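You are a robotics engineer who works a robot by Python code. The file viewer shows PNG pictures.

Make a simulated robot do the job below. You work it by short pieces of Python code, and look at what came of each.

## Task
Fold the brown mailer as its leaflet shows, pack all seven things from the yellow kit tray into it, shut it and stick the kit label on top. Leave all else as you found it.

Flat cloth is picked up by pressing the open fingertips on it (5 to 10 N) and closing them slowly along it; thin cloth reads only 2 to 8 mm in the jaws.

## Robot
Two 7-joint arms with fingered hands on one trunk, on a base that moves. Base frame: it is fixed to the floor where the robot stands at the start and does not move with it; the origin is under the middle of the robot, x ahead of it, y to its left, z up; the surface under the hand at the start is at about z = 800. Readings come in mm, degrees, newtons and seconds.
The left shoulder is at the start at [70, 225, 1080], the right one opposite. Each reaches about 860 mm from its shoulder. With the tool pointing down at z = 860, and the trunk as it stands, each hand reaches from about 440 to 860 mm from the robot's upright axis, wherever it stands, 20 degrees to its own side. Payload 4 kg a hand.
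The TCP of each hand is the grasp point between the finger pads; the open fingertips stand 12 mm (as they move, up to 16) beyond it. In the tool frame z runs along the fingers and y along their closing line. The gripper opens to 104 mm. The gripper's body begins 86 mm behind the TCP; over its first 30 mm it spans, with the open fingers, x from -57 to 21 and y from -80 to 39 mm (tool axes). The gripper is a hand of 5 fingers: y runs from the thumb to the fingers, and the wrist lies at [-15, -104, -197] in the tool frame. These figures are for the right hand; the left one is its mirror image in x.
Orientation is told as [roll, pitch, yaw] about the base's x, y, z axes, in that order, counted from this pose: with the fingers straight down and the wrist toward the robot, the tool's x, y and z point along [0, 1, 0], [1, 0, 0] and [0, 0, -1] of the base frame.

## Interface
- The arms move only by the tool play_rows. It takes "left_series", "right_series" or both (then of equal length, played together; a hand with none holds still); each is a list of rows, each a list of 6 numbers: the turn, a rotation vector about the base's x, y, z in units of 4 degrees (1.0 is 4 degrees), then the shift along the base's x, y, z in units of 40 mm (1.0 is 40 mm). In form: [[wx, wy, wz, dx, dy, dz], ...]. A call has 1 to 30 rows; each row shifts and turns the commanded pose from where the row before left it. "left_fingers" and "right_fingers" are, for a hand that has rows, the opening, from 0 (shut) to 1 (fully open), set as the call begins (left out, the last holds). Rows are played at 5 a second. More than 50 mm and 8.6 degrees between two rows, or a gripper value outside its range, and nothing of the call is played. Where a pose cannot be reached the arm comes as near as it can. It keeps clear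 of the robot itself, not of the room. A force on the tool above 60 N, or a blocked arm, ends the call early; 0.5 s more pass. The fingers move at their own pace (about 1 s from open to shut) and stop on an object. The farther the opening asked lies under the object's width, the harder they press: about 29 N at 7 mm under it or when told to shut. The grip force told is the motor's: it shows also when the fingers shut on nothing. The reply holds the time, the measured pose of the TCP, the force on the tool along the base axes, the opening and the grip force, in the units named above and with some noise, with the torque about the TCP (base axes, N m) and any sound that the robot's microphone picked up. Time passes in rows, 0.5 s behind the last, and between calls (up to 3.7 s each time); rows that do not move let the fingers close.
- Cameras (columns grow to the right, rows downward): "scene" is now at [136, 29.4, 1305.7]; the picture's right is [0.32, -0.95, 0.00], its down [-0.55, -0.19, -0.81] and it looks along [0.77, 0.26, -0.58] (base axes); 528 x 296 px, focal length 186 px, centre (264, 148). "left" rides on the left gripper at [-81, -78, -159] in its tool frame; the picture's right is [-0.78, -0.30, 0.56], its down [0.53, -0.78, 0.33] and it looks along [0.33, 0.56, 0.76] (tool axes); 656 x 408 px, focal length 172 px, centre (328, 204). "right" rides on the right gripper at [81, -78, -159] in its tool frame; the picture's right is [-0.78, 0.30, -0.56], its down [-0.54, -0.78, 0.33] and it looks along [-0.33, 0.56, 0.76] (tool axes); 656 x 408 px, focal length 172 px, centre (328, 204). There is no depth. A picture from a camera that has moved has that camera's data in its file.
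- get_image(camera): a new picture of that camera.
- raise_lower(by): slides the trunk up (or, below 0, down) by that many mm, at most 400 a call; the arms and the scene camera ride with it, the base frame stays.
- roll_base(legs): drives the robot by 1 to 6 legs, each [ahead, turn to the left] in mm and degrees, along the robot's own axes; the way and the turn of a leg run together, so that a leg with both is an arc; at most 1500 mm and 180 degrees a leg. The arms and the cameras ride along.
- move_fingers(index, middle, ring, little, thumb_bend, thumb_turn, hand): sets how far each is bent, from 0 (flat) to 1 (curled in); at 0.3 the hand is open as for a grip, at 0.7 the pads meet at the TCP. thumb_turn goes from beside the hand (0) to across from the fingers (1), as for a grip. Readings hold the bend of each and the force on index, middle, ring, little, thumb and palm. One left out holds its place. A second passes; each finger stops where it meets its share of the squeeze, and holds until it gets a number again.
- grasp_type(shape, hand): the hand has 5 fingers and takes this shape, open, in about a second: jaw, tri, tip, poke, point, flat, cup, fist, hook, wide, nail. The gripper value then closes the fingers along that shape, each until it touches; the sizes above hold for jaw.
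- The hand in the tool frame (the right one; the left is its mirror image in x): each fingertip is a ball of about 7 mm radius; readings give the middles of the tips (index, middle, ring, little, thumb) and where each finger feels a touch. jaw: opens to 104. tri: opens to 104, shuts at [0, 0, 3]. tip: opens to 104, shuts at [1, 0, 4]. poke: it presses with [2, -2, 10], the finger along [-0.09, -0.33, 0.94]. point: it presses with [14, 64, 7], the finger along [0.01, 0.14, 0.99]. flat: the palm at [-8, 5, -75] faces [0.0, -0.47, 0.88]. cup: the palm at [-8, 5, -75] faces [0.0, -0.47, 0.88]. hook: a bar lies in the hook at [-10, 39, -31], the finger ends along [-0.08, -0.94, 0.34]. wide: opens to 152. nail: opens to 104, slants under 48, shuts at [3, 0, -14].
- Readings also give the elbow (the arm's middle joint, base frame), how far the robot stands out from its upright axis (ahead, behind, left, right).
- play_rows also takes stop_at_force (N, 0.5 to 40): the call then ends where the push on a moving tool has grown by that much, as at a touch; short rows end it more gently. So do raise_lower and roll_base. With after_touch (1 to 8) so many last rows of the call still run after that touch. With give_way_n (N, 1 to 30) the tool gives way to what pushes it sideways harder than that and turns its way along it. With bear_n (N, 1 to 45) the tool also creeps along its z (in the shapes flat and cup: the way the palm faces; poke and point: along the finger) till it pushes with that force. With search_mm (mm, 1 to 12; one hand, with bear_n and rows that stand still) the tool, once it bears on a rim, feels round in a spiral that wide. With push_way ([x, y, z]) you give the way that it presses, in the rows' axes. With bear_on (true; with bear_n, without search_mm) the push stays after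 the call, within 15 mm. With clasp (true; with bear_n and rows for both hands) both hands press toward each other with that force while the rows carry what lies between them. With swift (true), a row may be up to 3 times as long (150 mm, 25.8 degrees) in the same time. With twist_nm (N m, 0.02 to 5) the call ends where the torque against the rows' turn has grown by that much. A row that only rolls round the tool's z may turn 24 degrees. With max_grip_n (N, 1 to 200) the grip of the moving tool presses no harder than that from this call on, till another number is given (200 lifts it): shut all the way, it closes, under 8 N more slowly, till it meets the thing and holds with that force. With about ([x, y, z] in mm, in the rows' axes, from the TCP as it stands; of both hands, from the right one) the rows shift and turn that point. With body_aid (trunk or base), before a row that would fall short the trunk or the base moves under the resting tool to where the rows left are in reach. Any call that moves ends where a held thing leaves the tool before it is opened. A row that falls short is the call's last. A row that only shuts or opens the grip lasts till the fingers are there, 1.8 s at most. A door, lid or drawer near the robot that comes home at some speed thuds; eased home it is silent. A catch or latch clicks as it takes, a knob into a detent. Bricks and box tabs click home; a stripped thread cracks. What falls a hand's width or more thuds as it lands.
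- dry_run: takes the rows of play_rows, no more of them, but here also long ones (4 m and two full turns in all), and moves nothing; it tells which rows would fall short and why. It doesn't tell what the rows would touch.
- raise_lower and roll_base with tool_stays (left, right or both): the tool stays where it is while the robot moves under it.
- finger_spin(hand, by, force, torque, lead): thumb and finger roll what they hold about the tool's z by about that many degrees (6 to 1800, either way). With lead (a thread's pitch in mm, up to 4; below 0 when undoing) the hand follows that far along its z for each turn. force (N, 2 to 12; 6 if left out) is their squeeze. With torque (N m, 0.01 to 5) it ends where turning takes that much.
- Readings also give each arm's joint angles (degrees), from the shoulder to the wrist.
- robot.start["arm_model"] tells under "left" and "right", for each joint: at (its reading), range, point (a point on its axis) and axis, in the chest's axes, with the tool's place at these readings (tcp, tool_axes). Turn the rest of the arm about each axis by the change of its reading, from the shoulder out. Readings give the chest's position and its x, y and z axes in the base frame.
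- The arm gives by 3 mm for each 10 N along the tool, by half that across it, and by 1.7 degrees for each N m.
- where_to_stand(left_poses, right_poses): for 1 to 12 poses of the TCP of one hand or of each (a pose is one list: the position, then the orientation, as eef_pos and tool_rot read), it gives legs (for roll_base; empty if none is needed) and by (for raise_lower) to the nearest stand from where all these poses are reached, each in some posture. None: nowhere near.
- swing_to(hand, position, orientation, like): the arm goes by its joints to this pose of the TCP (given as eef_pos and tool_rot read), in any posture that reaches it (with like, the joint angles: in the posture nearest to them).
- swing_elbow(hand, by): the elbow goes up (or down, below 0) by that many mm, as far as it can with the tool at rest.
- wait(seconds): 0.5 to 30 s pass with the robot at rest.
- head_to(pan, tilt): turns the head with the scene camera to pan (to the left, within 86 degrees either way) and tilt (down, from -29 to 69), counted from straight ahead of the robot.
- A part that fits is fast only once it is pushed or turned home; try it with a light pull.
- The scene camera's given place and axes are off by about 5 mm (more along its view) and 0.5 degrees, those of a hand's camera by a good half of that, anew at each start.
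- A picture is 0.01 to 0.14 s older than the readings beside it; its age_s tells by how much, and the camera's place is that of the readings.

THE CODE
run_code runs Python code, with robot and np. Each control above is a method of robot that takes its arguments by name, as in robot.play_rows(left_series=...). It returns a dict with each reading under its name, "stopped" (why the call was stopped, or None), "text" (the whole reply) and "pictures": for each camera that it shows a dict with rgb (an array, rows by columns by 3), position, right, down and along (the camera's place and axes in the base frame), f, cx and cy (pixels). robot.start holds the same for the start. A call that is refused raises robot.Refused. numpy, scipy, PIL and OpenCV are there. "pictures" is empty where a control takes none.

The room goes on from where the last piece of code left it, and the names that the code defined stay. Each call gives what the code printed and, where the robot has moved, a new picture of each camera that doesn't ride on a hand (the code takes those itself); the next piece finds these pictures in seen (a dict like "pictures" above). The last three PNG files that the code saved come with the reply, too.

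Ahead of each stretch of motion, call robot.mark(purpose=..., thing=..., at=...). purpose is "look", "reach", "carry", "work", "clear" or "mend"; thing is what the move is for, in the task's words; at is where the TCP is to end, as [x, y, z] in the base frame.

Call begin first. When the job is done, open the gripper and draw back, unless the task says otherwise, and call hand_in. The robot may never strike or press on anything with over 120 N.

Request:
begin()

```text
The code runs in /workdir/runs/start0.
time: 0.0
left_eef_pos: [367.4, 616.4, 966.2]
left_tool_rot: [0.1, 0.1, 0.0]
left_contact_force: [-0.3, 0.1, -0.2]
left_torque: [0.03, 0.0, 0.0]
left_opening: 103.7
left_grasp_force: 0.0
left_shape: jaw
left_bend: [0.3, 0.3, 0.3, 0.3, 0.3, 0.97]
left_finger forces: [0.0, 0.0, 0.0, 0.0, 0.1, 0.0]
left_fingertips: [[-5.9, 57.5, 3.1], [11.0, 59.1, 4.4], [27.6, 60.0, 0.3], [43.1, 56.5, -18.4], [0.6, -58.9, 2.2]]
left_joint angles: [-22.2, 67.3, 63.6, 96.1, 78.9, -93.5, -14.3]
left_elbow: [36.4, 536.8, 973.8]
right_eef_pos: [493.7, -119.8, 989.2]
right_tool_rot: [-0.2, 0.0, 0.1]
right_contact_force: [0.4, -0.3, 0.4]
right_torque: [0.03, 0.02, 0.01]
right_opening: 103.6
right_grasp_force: 0.1
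right_shape: jaw
right_bend: [0.3, 0.3, 0.3, 0.3, 0.3, 0.97]
right_finger forces: [0.1, 0.1, 0.0, 0.0, 0.0, 0.0]
right_fingertips: [[6.4, 57.7, 3.4], [-10.9, 59.1, 3.3], [-28.1, 58.3, 0.1], [-43.7, 56.4, -19.3], [-0.2, -58.6, 2.6]]
right_joint angles: [75.7, 33.5, -51.8, 121.2, 54.9, -112.2, 66.1]
right_elbow: [351.8, -394.1, 1021.6]
trunk travel left (down, up): [-575.0, 365.0]
robot x, y, heading: [1.9, -0.9, 0.1]
stands out: [571.0, 270.0, 679.0, 471.0]
chest position: [1.0, 0.2, 1079.1]
chest axes: [[1.0, 0.0, -0.0001], [0.0, 1.0, -0.0002], [0.0001, 0.0002, 1.0]]
head pan, tilt: [18.8, 35.6]
at 0 s; pictures: scene
```

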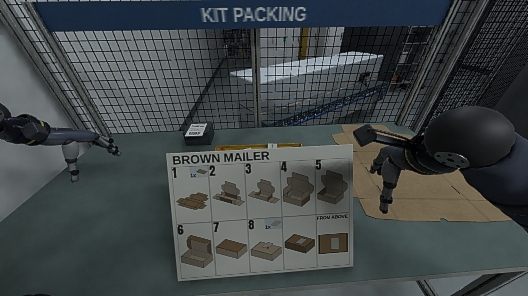

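```python
from PIL import Image
import json
print(robot.start.keys())
def save(p,name,scale=2,crop=None):
    im=Image.fromarray(p['rgb'])
    if crop: im=im.crop(crop)
    im=im.resize((int(im.width*scale),int(im.height*scale)),Image.LANCZOS)
    im.save(name)
P={}
for c in ['scene','left','right']:
    r=robot.get_image(camera=c)
    print(r['text'])
    P[c]=r['pictures'][c]
    print({k:v for k,v in P[c].items() if k!='rgb'})
save(P['scene'],'s.png',5,(150,130,370,290))
save(P['left'],'l.png',2)
save(P['right'],'r.png',2)
print(robot.start['arm_model'])
```

```text
dict_keys(['stopped', 'text', 'time', 'left_eef_pos', 'left_tool_rot', 'left_contact_force', 'left_torque', 'left_opening', 'left_grasp_force', 'left_shape', 'left_bend', 'left_finger forces', 'left_fingertips', 'left_joint angles', 'left_elbow', 'right_eef_pos', 'right_tool_rot', 'right_contact_force', 'right_torque', 'right_opening', 'right_grasp_force', 'right_shape', 'right_bend', 'right_finger forces', 'right_fingertips', 'right_joint angles', 'right_elbow', 'trunk travel left (down, up)', 'robot x, y, heading', 'stands out', 'chest position', 'chest axes', 'head pan, tilt', 'pictures', 'arm_model'])
taken
{'position': array([ 136. ,   29.4, 1305.7]), 'right': array([ 3.219e-01, -9.468e-01,  1.000e-04]), 'down': array([-0.5516, -0.1877, -0.8127]), 'along': array([ 0.7695,  0.2616, -0.5826]), 'f': 186.1, 'cx': 264.0, 'cy': 148.0, 'age_s': 0.036}
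taken
{'position': array([ 289.4,  534.8, 1126.2]), 'right': array([-0.2958, -0.7766, -0.5562]), 'down': array([-0.7772,  0.5342, -0.3325]), 'along': array([ 0.5554,  0.334 , -0.7616]), 'f': 172.0, 'cx': 328.0, 'cy': 204.0, 'age_s': 0.043}
taken
{'position': array([ 417. ,  -37.3, 1148.8]), 'right': array([ 0.2969, -0.7765,  0.5557]), 'down': array([-0.7771, -0.5347, -0.332 ]), 'along': array([ 0.5549, -0.3333, -0.7622]), 'f': 172.0, 'cx': 328.0, 'cy': 204.0, 'age_s': 0.038}
{'left': {'at': [-22.18, 67.31, 63.55, 96.07, 78.91, -93.53, -14.27], 'range': [[-66.0, 170.0], [-23.0, 147.0], [-147.0, 147.0], [2.0, 144.0], [-164.0, 164.0], [-115.0, 115.0], [-172.0, 172.0]], 'point': [[69.9, 154.8, 0.1], [69.9, 224.8, 0.1], [55.5, 316.2, -35.2], [36.3, 536.2, -105.8], [107.9, 579.7, -49.0], [262.9, 631.5, 84.1], [296.1, 631.5, 40.2]], 'axis': [[0.0, -1.0, -0.0002], [0.9261, 0.0001, -0.3774], [0.1456, -0.9227, 0.357], [0.6741, -0.1717, -0.7184], [-0.7355, -0.2458, -0.6314], [0.1966, -0.9692, 0.1482], [-0.6019, 0.0001, 0.7986]], 'slides': [False, False, False, False, False, False, False], 'tcp': [367.4, 616.5, -113.1], 'tool_axes': [[0.0002, 1.0, 0.0001], [1.0, -0.0002, 0.0001], [0.0001, 0.0001, -1.0]]}, 'right': {'at': [75.65, 33.54, -51.84, 121.23, 54.91, -112.18, 66.13], 'range': [[-66.0, 170.0], [-23.0, 147.0], [-147.0, 147.0], [2.0, 144.0], [-164.0, 164.0], [-115.0, 115.0], [-172.0, 172.0]], 'point': [[69.9, -155.2, 0.0], [69.9, -225.2, 0.0], [149.8, -279.9, -20.4], [347.8, -394.4, -58.3], [374.7, -313.0, -4.5], [389.9, -134.5, 106.6], [423.0, -134.5, 62.7]], 'axis': [[0.0, -1.0, -0.0002], [-0.2477, 0.0002, -0.9688], [0.8075, -0.5524, -0.2066], [-0.1359, -0.5151, 0.8463], [0.072, 0.8468, 0.527], [0.7304, -0.4046, 0.5503], [0.6018, 0.0001, -0.7986]], 'slides': [False, False, False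, False, False, False, False], 'tcp': [494.4, -119.5, -90.6], 'tool_axes': [[-0.0001, 1.0, 0.0], [1.0, 0.0001, 0.0], [0.0, 0.0, -1.0]]}}
at 0 s; pictures: s.png, l.png, r.png
```

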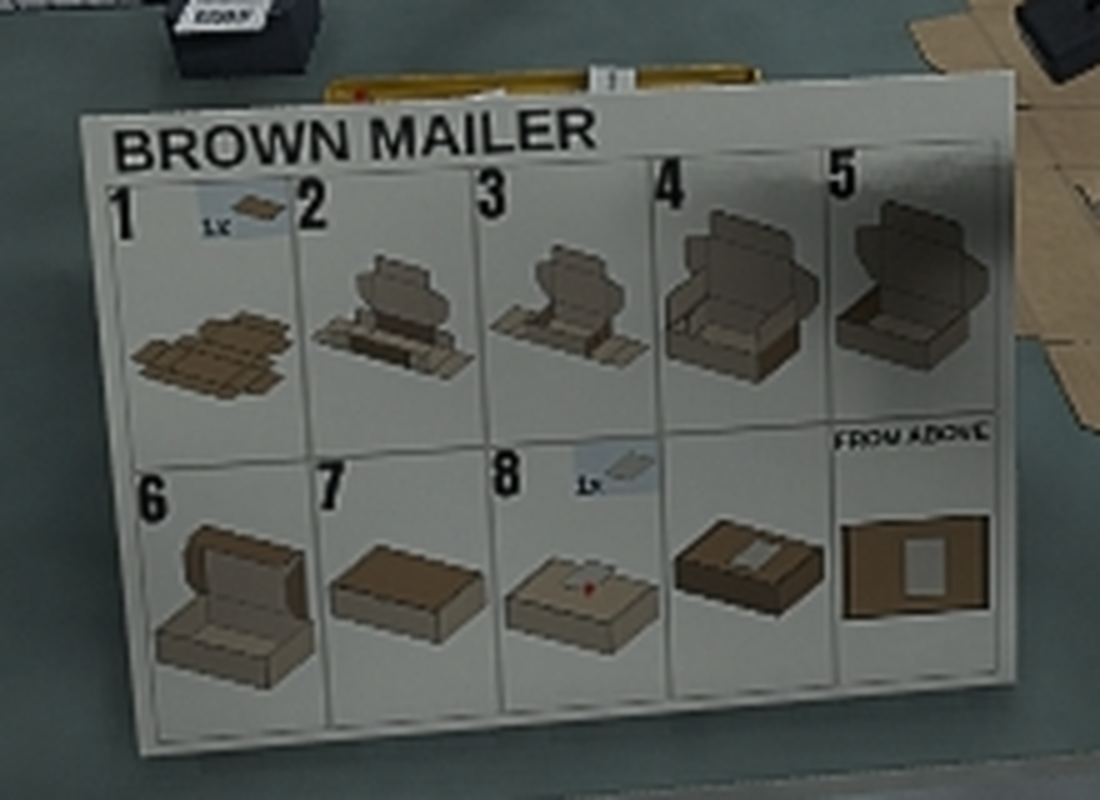

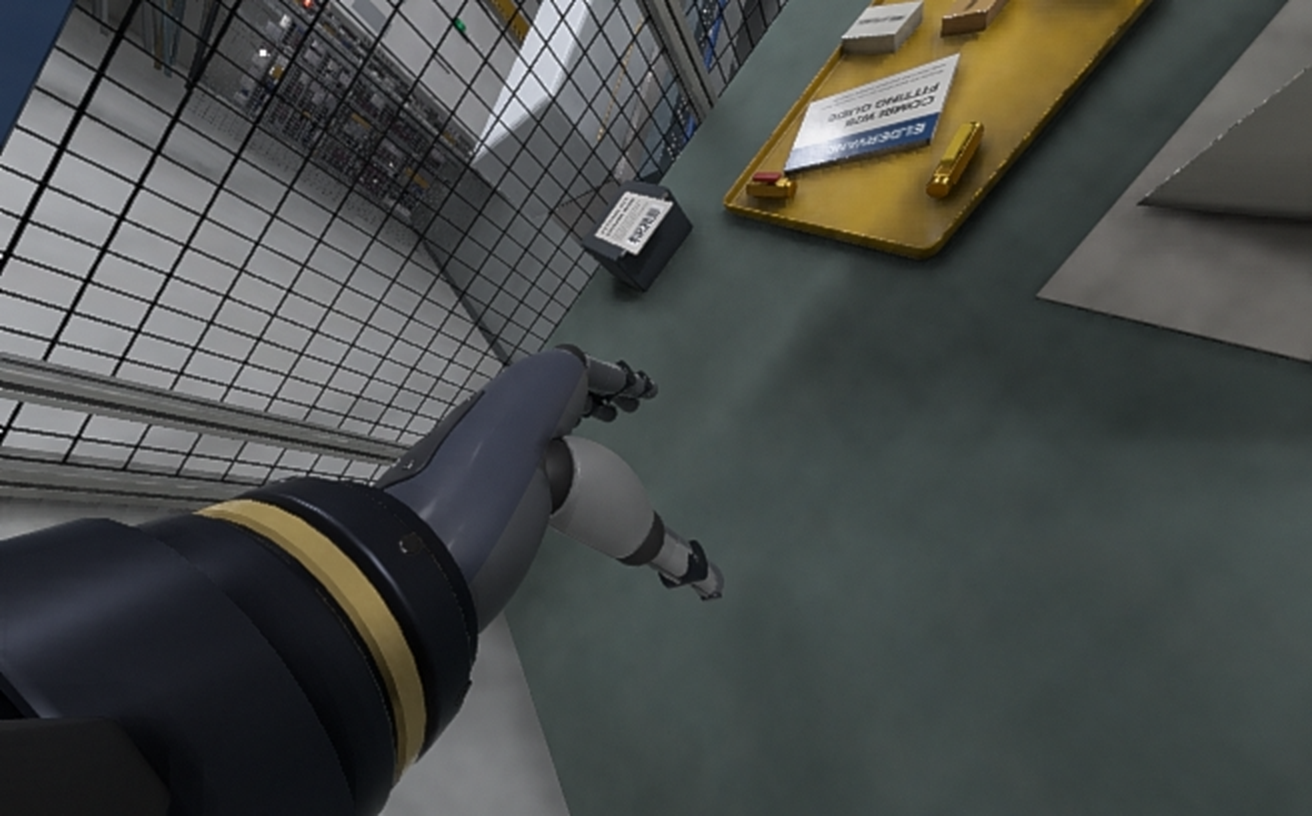

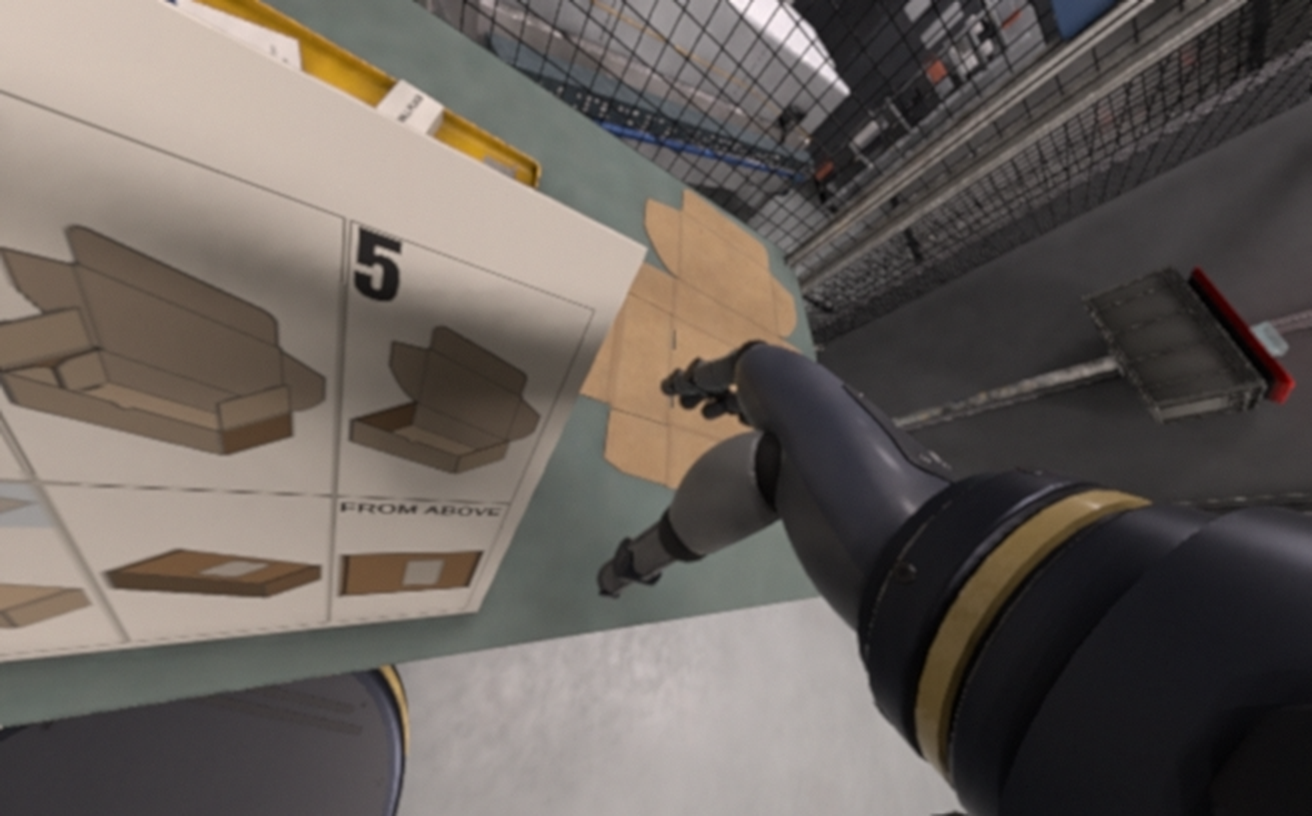

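```python
import cv2
from PIL import ImageDraw
def ray(p,u,v):
    d=p['along']+p['right']*(u-p['cx'])/p['f']+p['down']*(v-p['cy'])/p['f']
    return d/np.linalg.norm(d)
def onz(p,u,v,z=800):
    d=ray(p,u,v); t=(z-p['position'][2])/d[2]
    return p['position']+t*d
def proj(p,X):
    X=np.asarray(X,float)-p['position']
    w=X@p['along']
    return np.stack([p['cx']+p['f']*(X@p['right'])/w,p['cy']+p['f']*(X@p['down'])/w],-1),w
def ortho(p,name,xr,yr,z=800,s=1.5,grid=50,ret=False):
    # image up = +x, image left=+y
    H=int((xr[1]-xr[0])*s);W=int((yr[1]-yr[0])*s)
    xs=xr[1]-(np.arange(H)+.5)/s; ys=yr[1]-(np.arange(W)+.5)/s
    X,Y=np.meshgrid(xs,ys,indexing='ij')
    uv,w=proj(p,np.stack([X,Y,np.full_like(X,z)],-1))
    uv[w<=0]=-100
    im=cv2.remap(p['rgb'],(uv[...,0]-.5).astype(np.float32),(uv[...,1]-.5).astype(np.float32),cv2.INTER_CUBIC)
    if ret: return im
    I=Image.fromarray(im);d=ImageDraw.Draw(I,'RGBA')
    if grid:
        for x in np.arange(np.ceil(xr[0]/grid)*grid,xr[1],grid):
            r=(xr[1]-x)*s; d.line([(0,r),(W,r)],fill=(0,255,255,60)); d.text((2,r),str(int(x)),fill=(255,255,0))
        for y in np.arange(np.ceil(yr[0]/grid)*grid,yr[1],grid):
            c=(yr[1]-y)*s; d.line([(c,0),(c,H)],fill=(0,255,255,60)); d.text((c+2,2),str(int(y)),fill=(255,255,0))
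    I.save(name)
ortho(P['scene'],'a.png',(200,1200),(-700,900),s=0.9,grid=100)
ortho(P['right'],'b.png',(300,1100),(-700,300),s=1.2,grid=100)
ortho(P['left'],'c.png',(300,1100),(-200,800),s=1.2,grid=100)
```

```text
at 0 s; pictures: a.png, b.png, c.png
```

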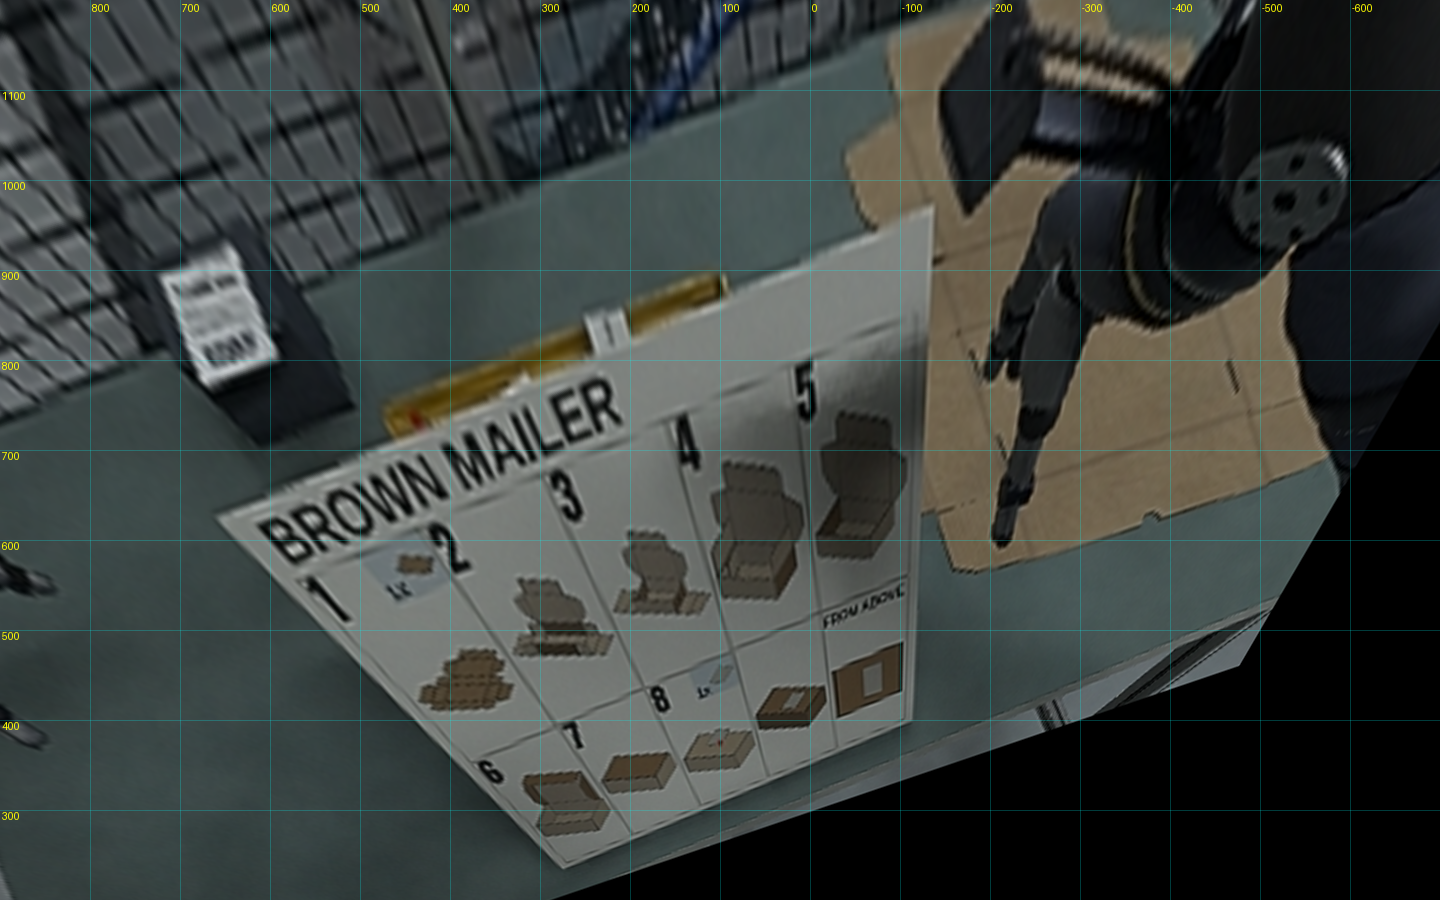

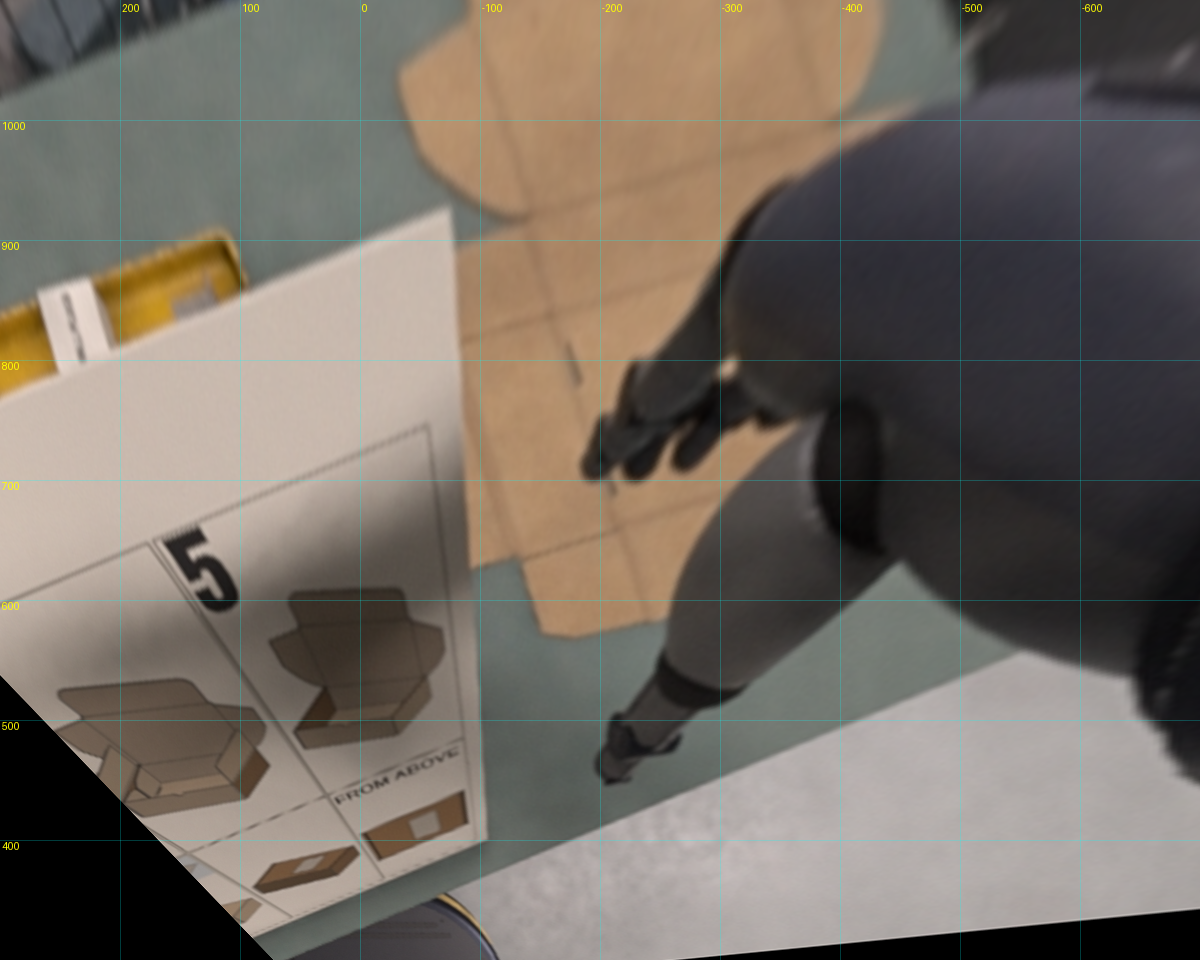

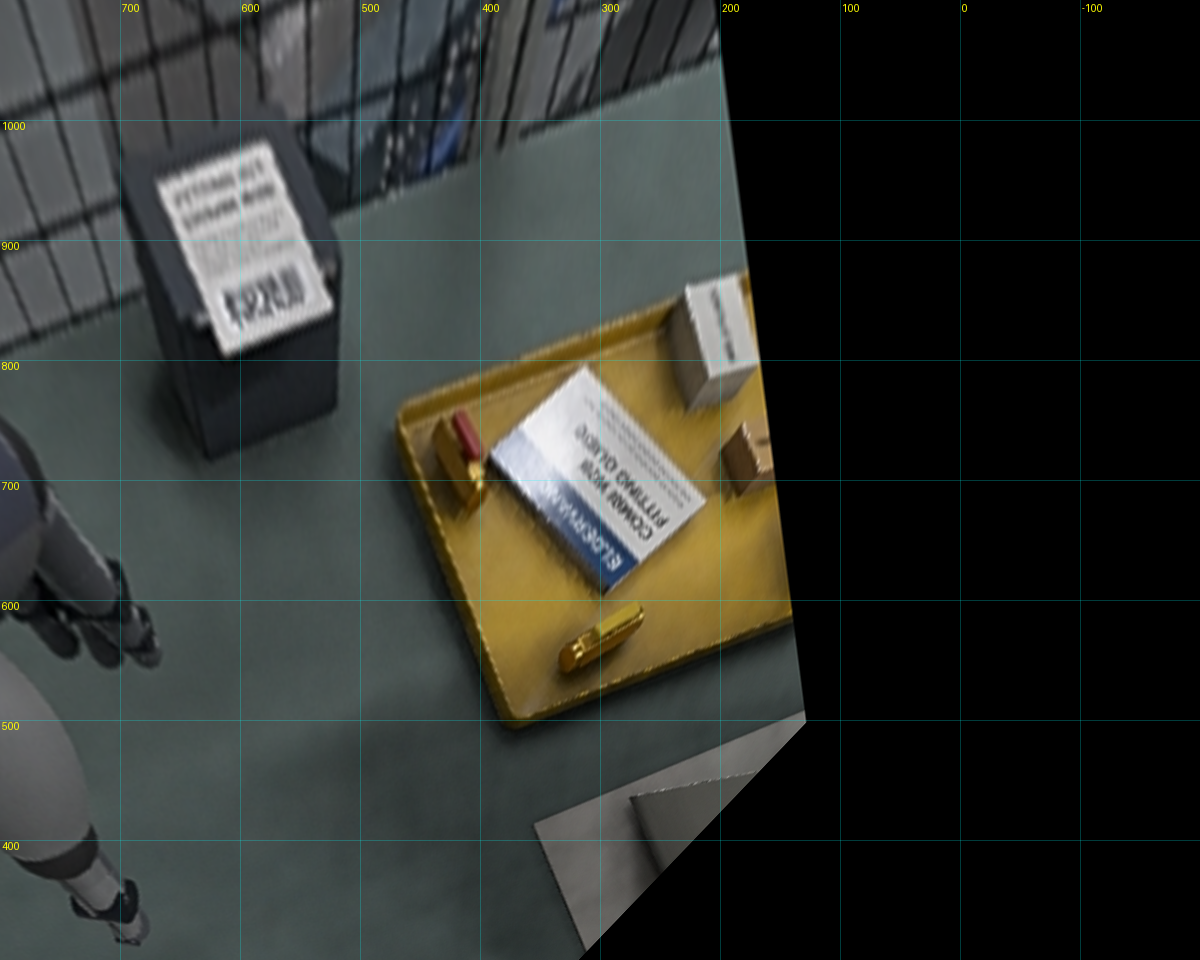

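```python
def avg(c,n=8):
    ps=[robot.get_image(camera=c)['pictures'][c] for i in range(n)]
    p=dict(ps[-1]); p['rgb']=np.clip(np.mean([q['rgb'].astype(float) for q in ps],0)+.5,0,255).astype(np.uint8)
    return p
def gam(im,g=0.7,gain=1.0):
    return np.clip(255*(gain*im/255.)**g,0,255).astype(np.uint8)
S0=avg('scene',12)
q=dict(S0);q['rgb']=gam(S0['rgb'],0.75,1.5)
save(q,'a.png',12,(170,160,285,222))
save(q,'b.png',12,(170,215,285,280))
save(q,'c.png',10,(270,155,360,270))
print(robot.get_image(camera='scene').get('time'))
```

```text
None
at 0 s; pictures: a.png, b.png, c.png
```

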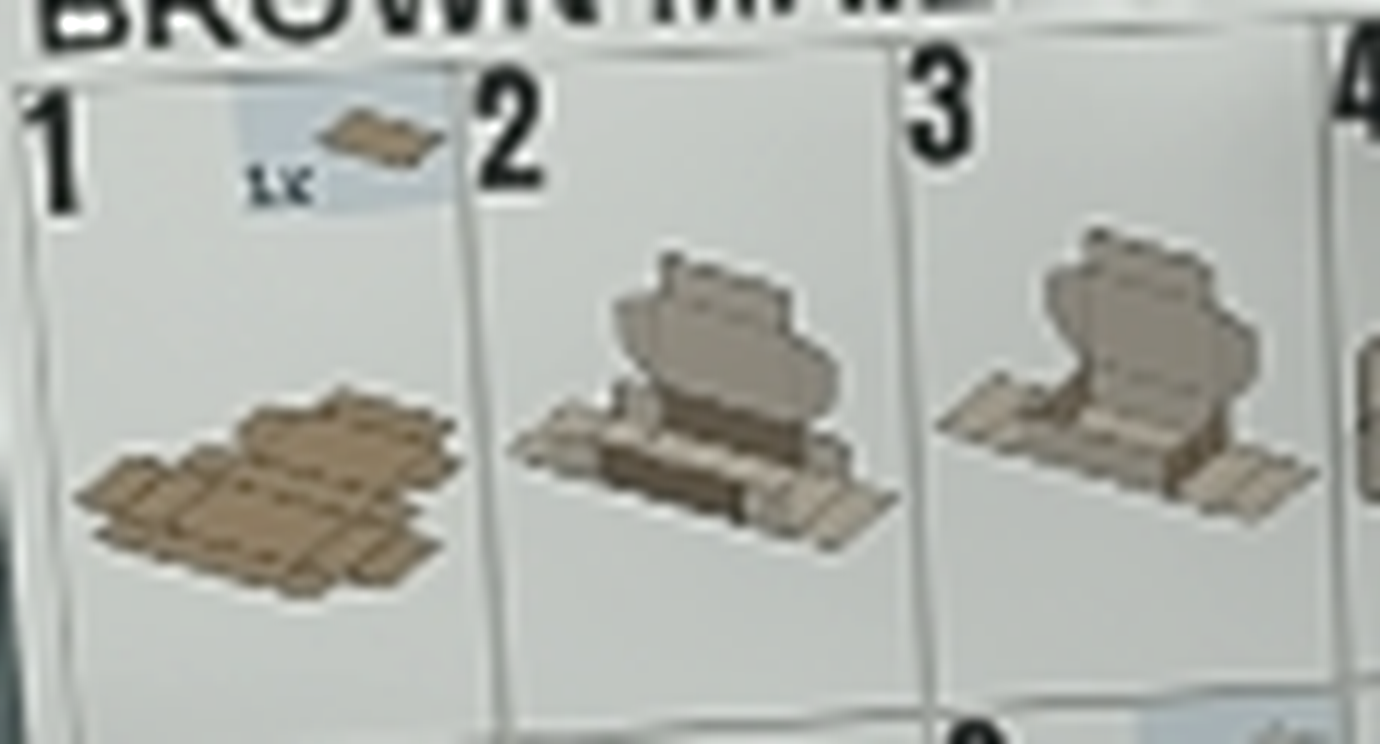

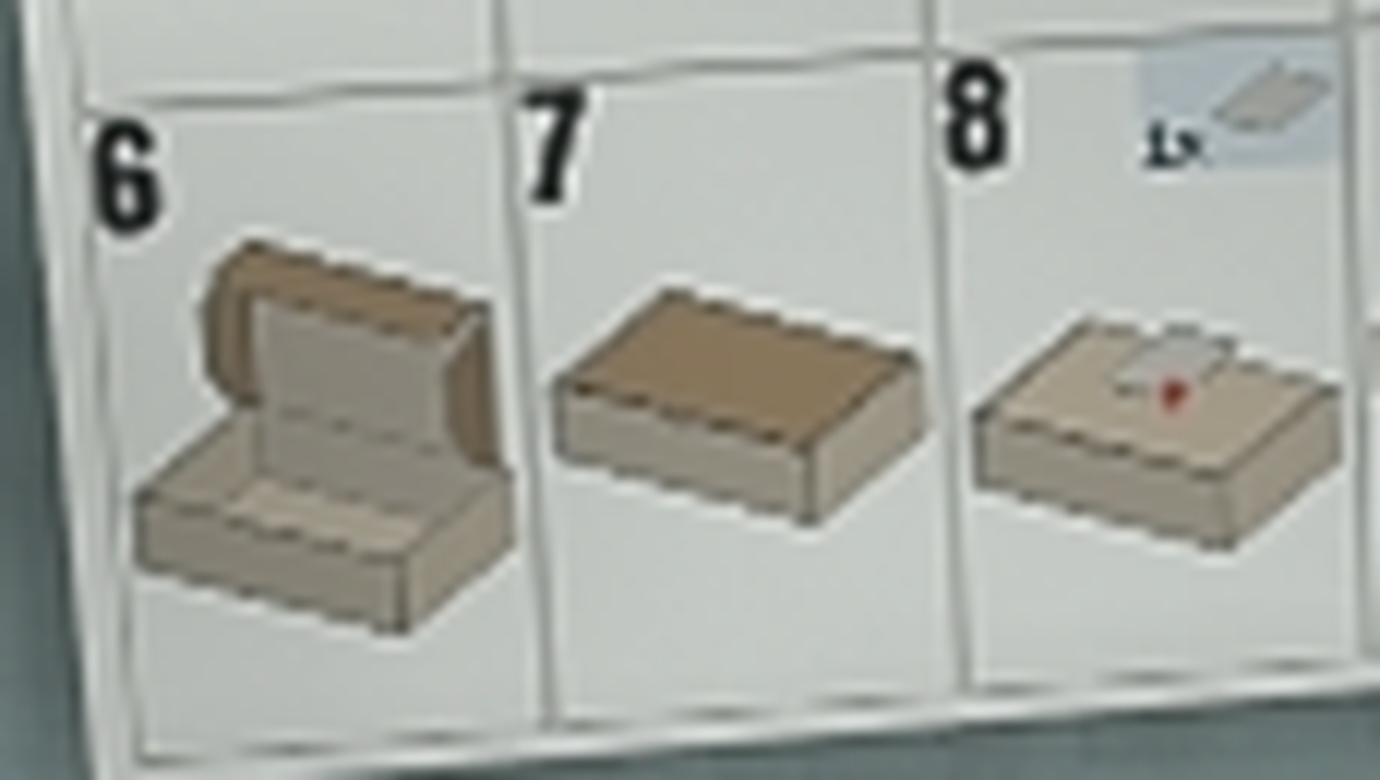

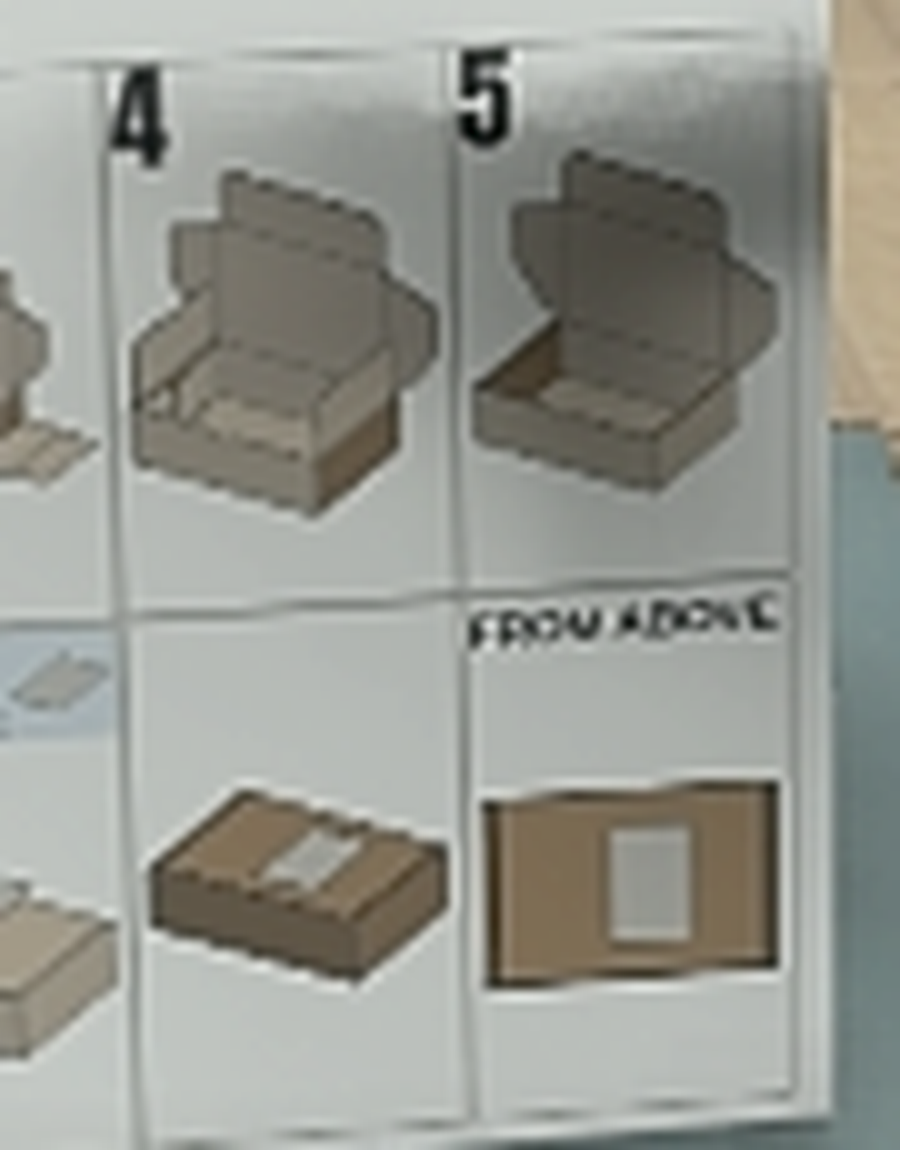

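```python
robot.mark(purpose='look',thing='brown mailer',at=[494,-120,989])
r=robot.head_to(pan=-60,tilt=45)
S1=avg('scene',6)
q=dict(S1);q['rgb']=gam(S1['rgb'],0.75,1.3)
save(q,'a.png',3)
print({k:v for k,v in S1.items() if k!='rgb'})
ortho(P['right'],'b.png',(-600,1600),(-2200,600),z=0,s=0.5,grid=200)
```

```text
{'position': array([  92.1,  -72.4, 1291.3]), 'right': array([-8.660e-01, -5.001e-01,  2.000e-04]), 'down': array([-0.3541,  0.6129, -0.7064]), 'along': array([ 0.3532, -0.6118, -0.7078]), 'f': 186.1, 'cx': 264.0, 'cy': 148.0, 'age_s': 0.03}
at 2 s; pictures: scene, a.png, b.png
```

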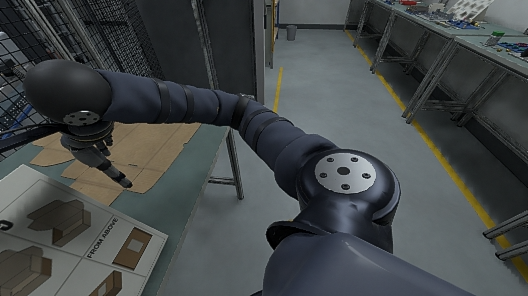

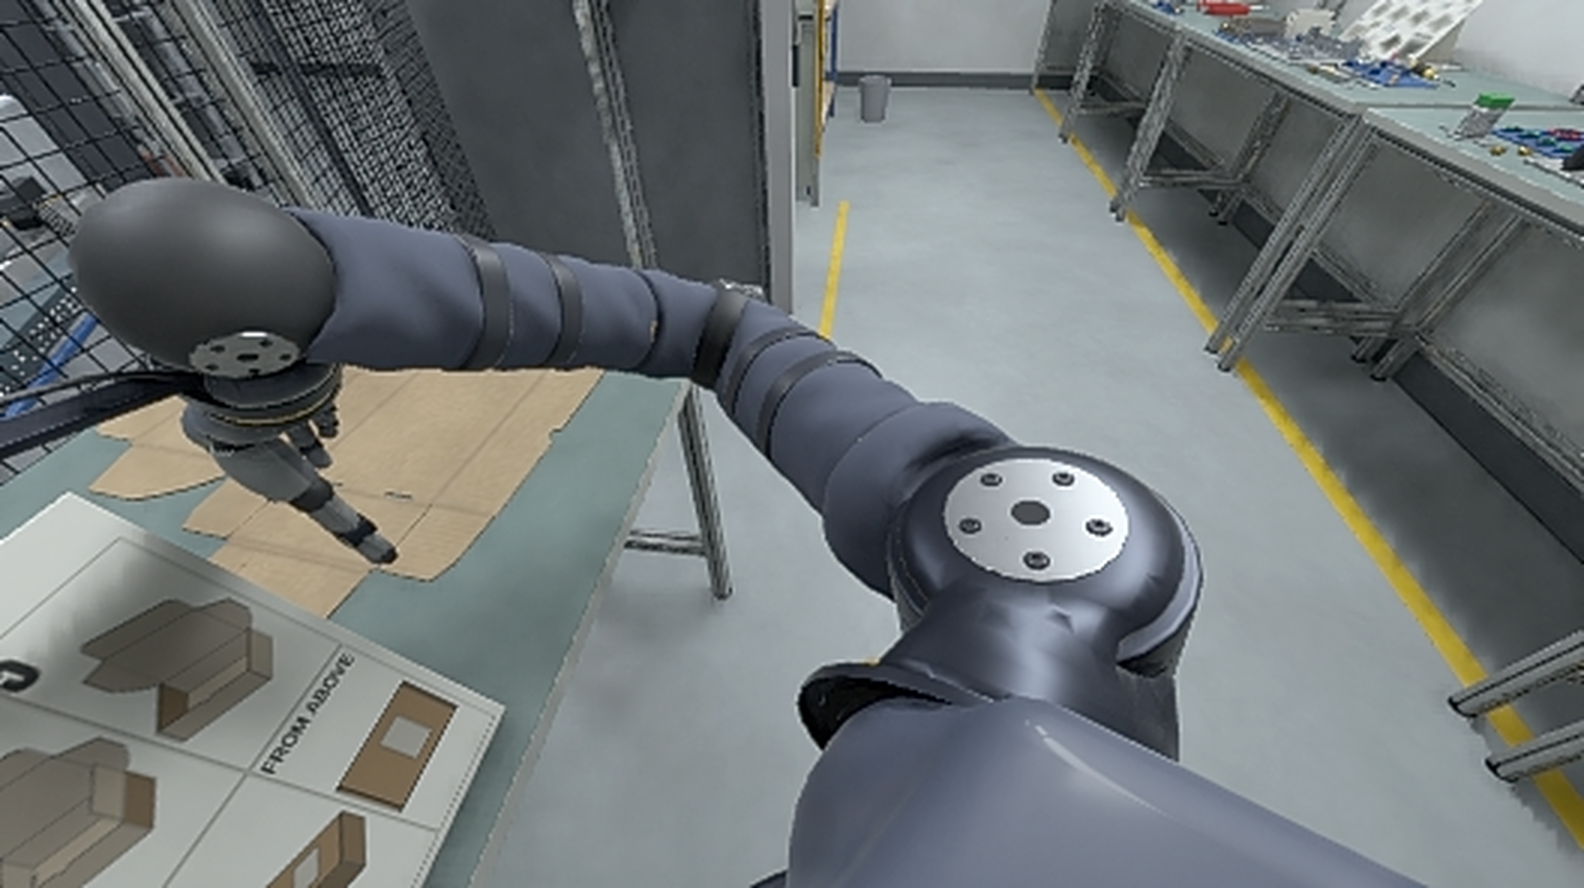

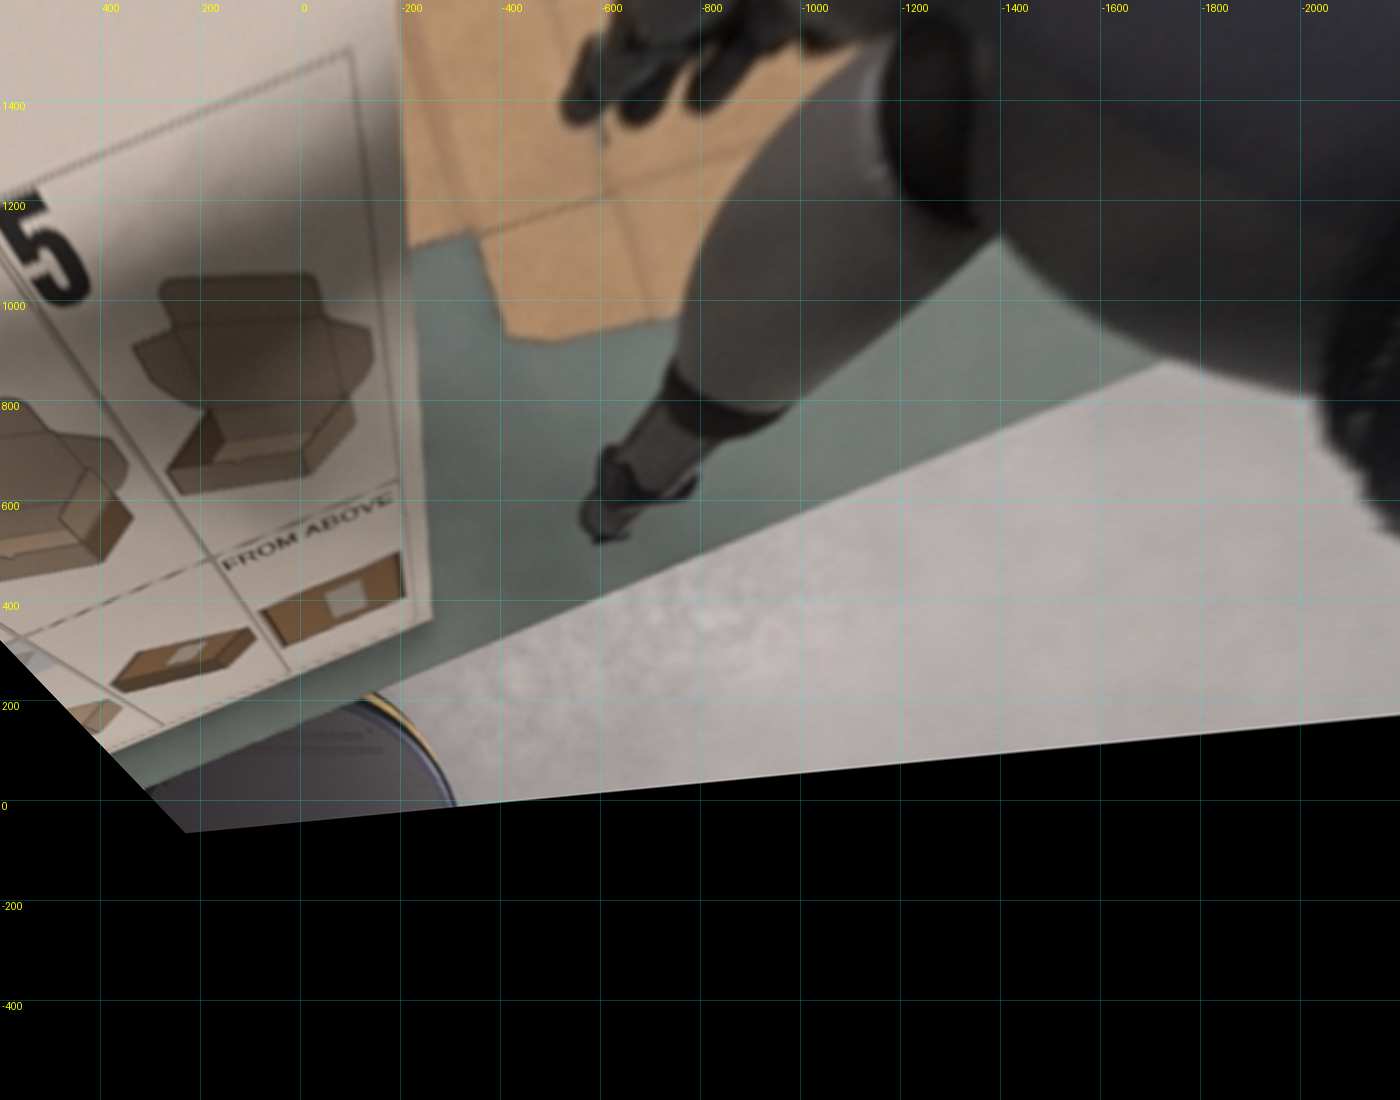

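```python
def tri(obs):
    A=np.zeros((3,3));b=np.zeros(3)
    for p,u,v in obs:
        d=ray(p,u,v);M=np.eye(3)-np.outer(d,d);A+=M;b+=M@p['position']
    X=np.linalg.solve(A,b)
    return X,[np.round(proj(p,X)[0]-[u,v],1) for p,u,v in obs]
np.set_printoptions(suppress=True,precision=1,linewidth=160)
print('leaf top right',tri([(S0,150+1015/5,130+71/5),(P['right'],645/2,246/2),(S1,70/3,492/3)]))
print('leaf bottom right',tri([(S0,150+1016/5,130+682/5),(P['right'],479/2,612/2),(S1,505/3,708/3)]))
print('leg',onz(S1,722/3,598/3,0),'cab',onz(S1,795/3,310/3,0),'bench',onz(S1,1225/3,368/3,0),onz(S1,1455/3,712/3,0))
print('table',onz(S1,690/3,382/3),onz(S1,480/3,860/3),onz(S1,620/3,540/3))
print('leaf bl',onz(S0,150+141/5,130+755/5))
ortho(S1,'a.png',(300,1300),(-1100,200),s=1.1,grid=100)
```

```text
leaf top right (array([ 535.8,  -47.1, 1061.8]), [array([-1.9,  0.3]), array([-1.4,  7.1]), array([-2.6, -3.4])])
leaf bottom right (array([ 398.7, -109. ,  794.2]), [array([-2.7,  0.7]), array([-0.4,  1.1]), array([ 0.3, -3.1])])
leg [ 613.  -616.1    0. ] cab [ 1132.2 -1899.5     0. ] bench [ -478.6 -2359.6     0. ] [ -950.6 -1196.9     0. ]
table [ 522.  -531.8  800. ] [320.3 -22.9 800. ] [ 423.3 -281.1  800. ]
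leaf bl [234.6 274.5 800. ]
at 2 s; pictures: a.png
```

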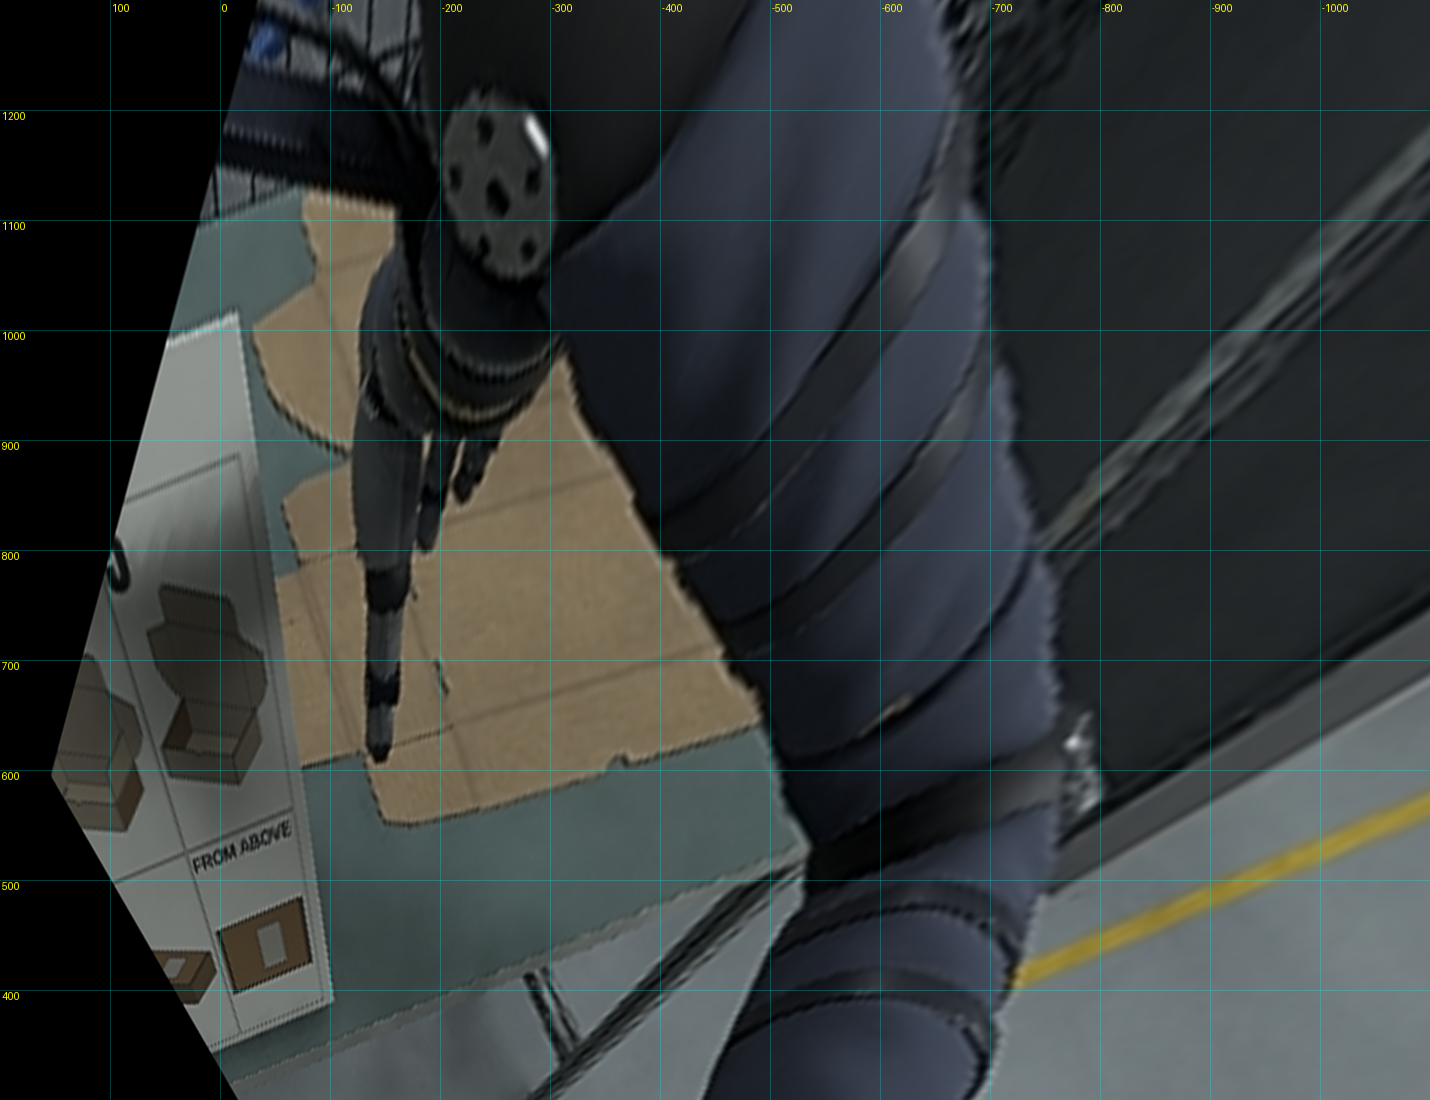

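```python
lib=r'''
from scipy.spatial.transform import Rotation as Rot, Slerp
R0=np.array([[0,1,0],[1,0,0],[0,0,-1]],float).T
def Rz(a): return Rot.from_euler('z',a,degrees=True).as_matrix()
def Ry(a): return Rot.from_euler('y',a,degrees=True).as_matrix()
def Rx(a): return Rot.from_euler('x',a,degrees=True).as_matrix()
def rpy2R(r): return Rot.from_euler('xyz',r,degrees=True).as_matrix()@R0
def R2rpy(R): return Rot.from_matrix(R@R0.T).as_euler('xyz',degrees=True)
def upd(r):
    global ST
    if 'left_eef_pos' in r: ST=r
    LOG.append({k:v for k,v in r.items() if k!='pictures'})
    return r
def pose(h): return np.array(ST[h+'_eef_pos'],float),rpy2R(ST[h+'_tool_rot'])
def seg(a,b,n=None,v=35,w=7):
    dp=np.asarray(b[0],float)-a[0]; rv=Rot.from_matrix(b[1]@a[1].T).as_rotvec(degrees=True)
    if n is None: n=max(1,int(np.ceil(max(np.linalg.norm(dp)/v,np.linalg.norm(rv)/w))))
    return [(a[0]+dp*(i+1)/n,Rot.from_rotvec(rv*(i+1)/n,degrees=True).as_matrix()@a[1]) for i in range(n)]
def path(a,wps,v=35,w=7):
    out=[]
    for b in wps:
        s=seg(a,b[:2],b[2] if len(b)>2 else None,v,w); out+=s; a=s[-1]
    return out
def torows(a,ps):
    rows=[]
    for b in ps:
        rows.append([float(x) for x in np.r_[Rot.from_matrix(b[1]@a[1].T).as_rotvec(degrees=True)/4,(b[0]-a[0])/40]]); a=b
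    return rows
AM=robot.start['arm_model']
def fk(h,q,chest=None):
    m=AM[h]; pts=[np.array(x,float) for x in m['point']]; ax=[np.array(x,float)/np.linalg.norm(x) for x in m['axis']]
    R=np.eye(3);t=np.zeros(3);P=[];A=[]
    for i in range(7):
        P.append(R@pts[i]+t);A.append(R@ax[i])
        Ri=Rot.from_rotvec(ax[i]*(q[i]-m['at'][i]),degrees=True).as_matrix()
        t=t+R@(pts[i]-Ri@pts[i]);R=R@Ri
    tcp=R@np.array(m['tcp'])+t; Rt=R@np.array(m['tool_axes']).T
    if chest is not None:
        c,C=chest; P=[C@x+c for x in P];A=[C@x for x in A];tcp=C@tcp+c;Rt=C@Rt
    return tcp,Rt,P,A
def chest(): return np.array(ST['chest position'],float),np.array(ST['chest axes'],float).T
'''
exec(lib); LOG=[]; upd(r)
for h in ['left','right']:
    t,R,Pp,A=fk(h,ST[h+'_joint angles'],chest()); print(t,ST[h+'_eef_pos'],Pp[3],ST[h+'_elbow'],Pp[5])
L=path(pose('left'),[(np.array([470,300,1020.]),rpy2R([0,0,-20]))])
Rr=path(pose('right'),[(np.array([470,-300,1020.]),rpy2R([0,0,20]),len(L))])
d=robot.dry_run(left_series=torows(pose('left'),L),right_series=torows(pose('right'),Rr));print(d['text'],d.keys())
```

```text
[368.4 616.7 966.1] [367.3, 616.4, 966.3] [ 37.2 536.4 973.2] [36.4, 536.8, 973.8] [ 263.7  631.6 1163.2]
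[ 495.6 -119.2  989.1] [493.7, -119.8, 989.2] [ 349.  -394.  1021.1] [351.8, -394.1, 1021.6] [ 390.9 -134.2 1186.2]
every row is in reach
left fingertips at the last pose, as now bent (base frame): [[523.0, 275.0, 1018.0], [530.0, 291.0, 1017.0], [536.0, 306.0, 1021.0], [539.0, 322.0, 1040.0], [415.0, 321.0, 1019.0]]
right fingertips at the last pose, as now bent (base frame): [[523.0, -274.0, 1017.0], [530.0, -290.0, 1016.0], [535.0, -306.0, 1020.0], [539.0, -320.0, 1039.0], [415.0, -319.0, 1018.0]] dict_keys(['stopped', 'text', 'every row is in reach', 'left fingertips at the last pose, as now bent (base frame)', 'right fingertips at the last pose, as now bent (base frame)', 'pictures'])
at 2 s; pictures: scene
```

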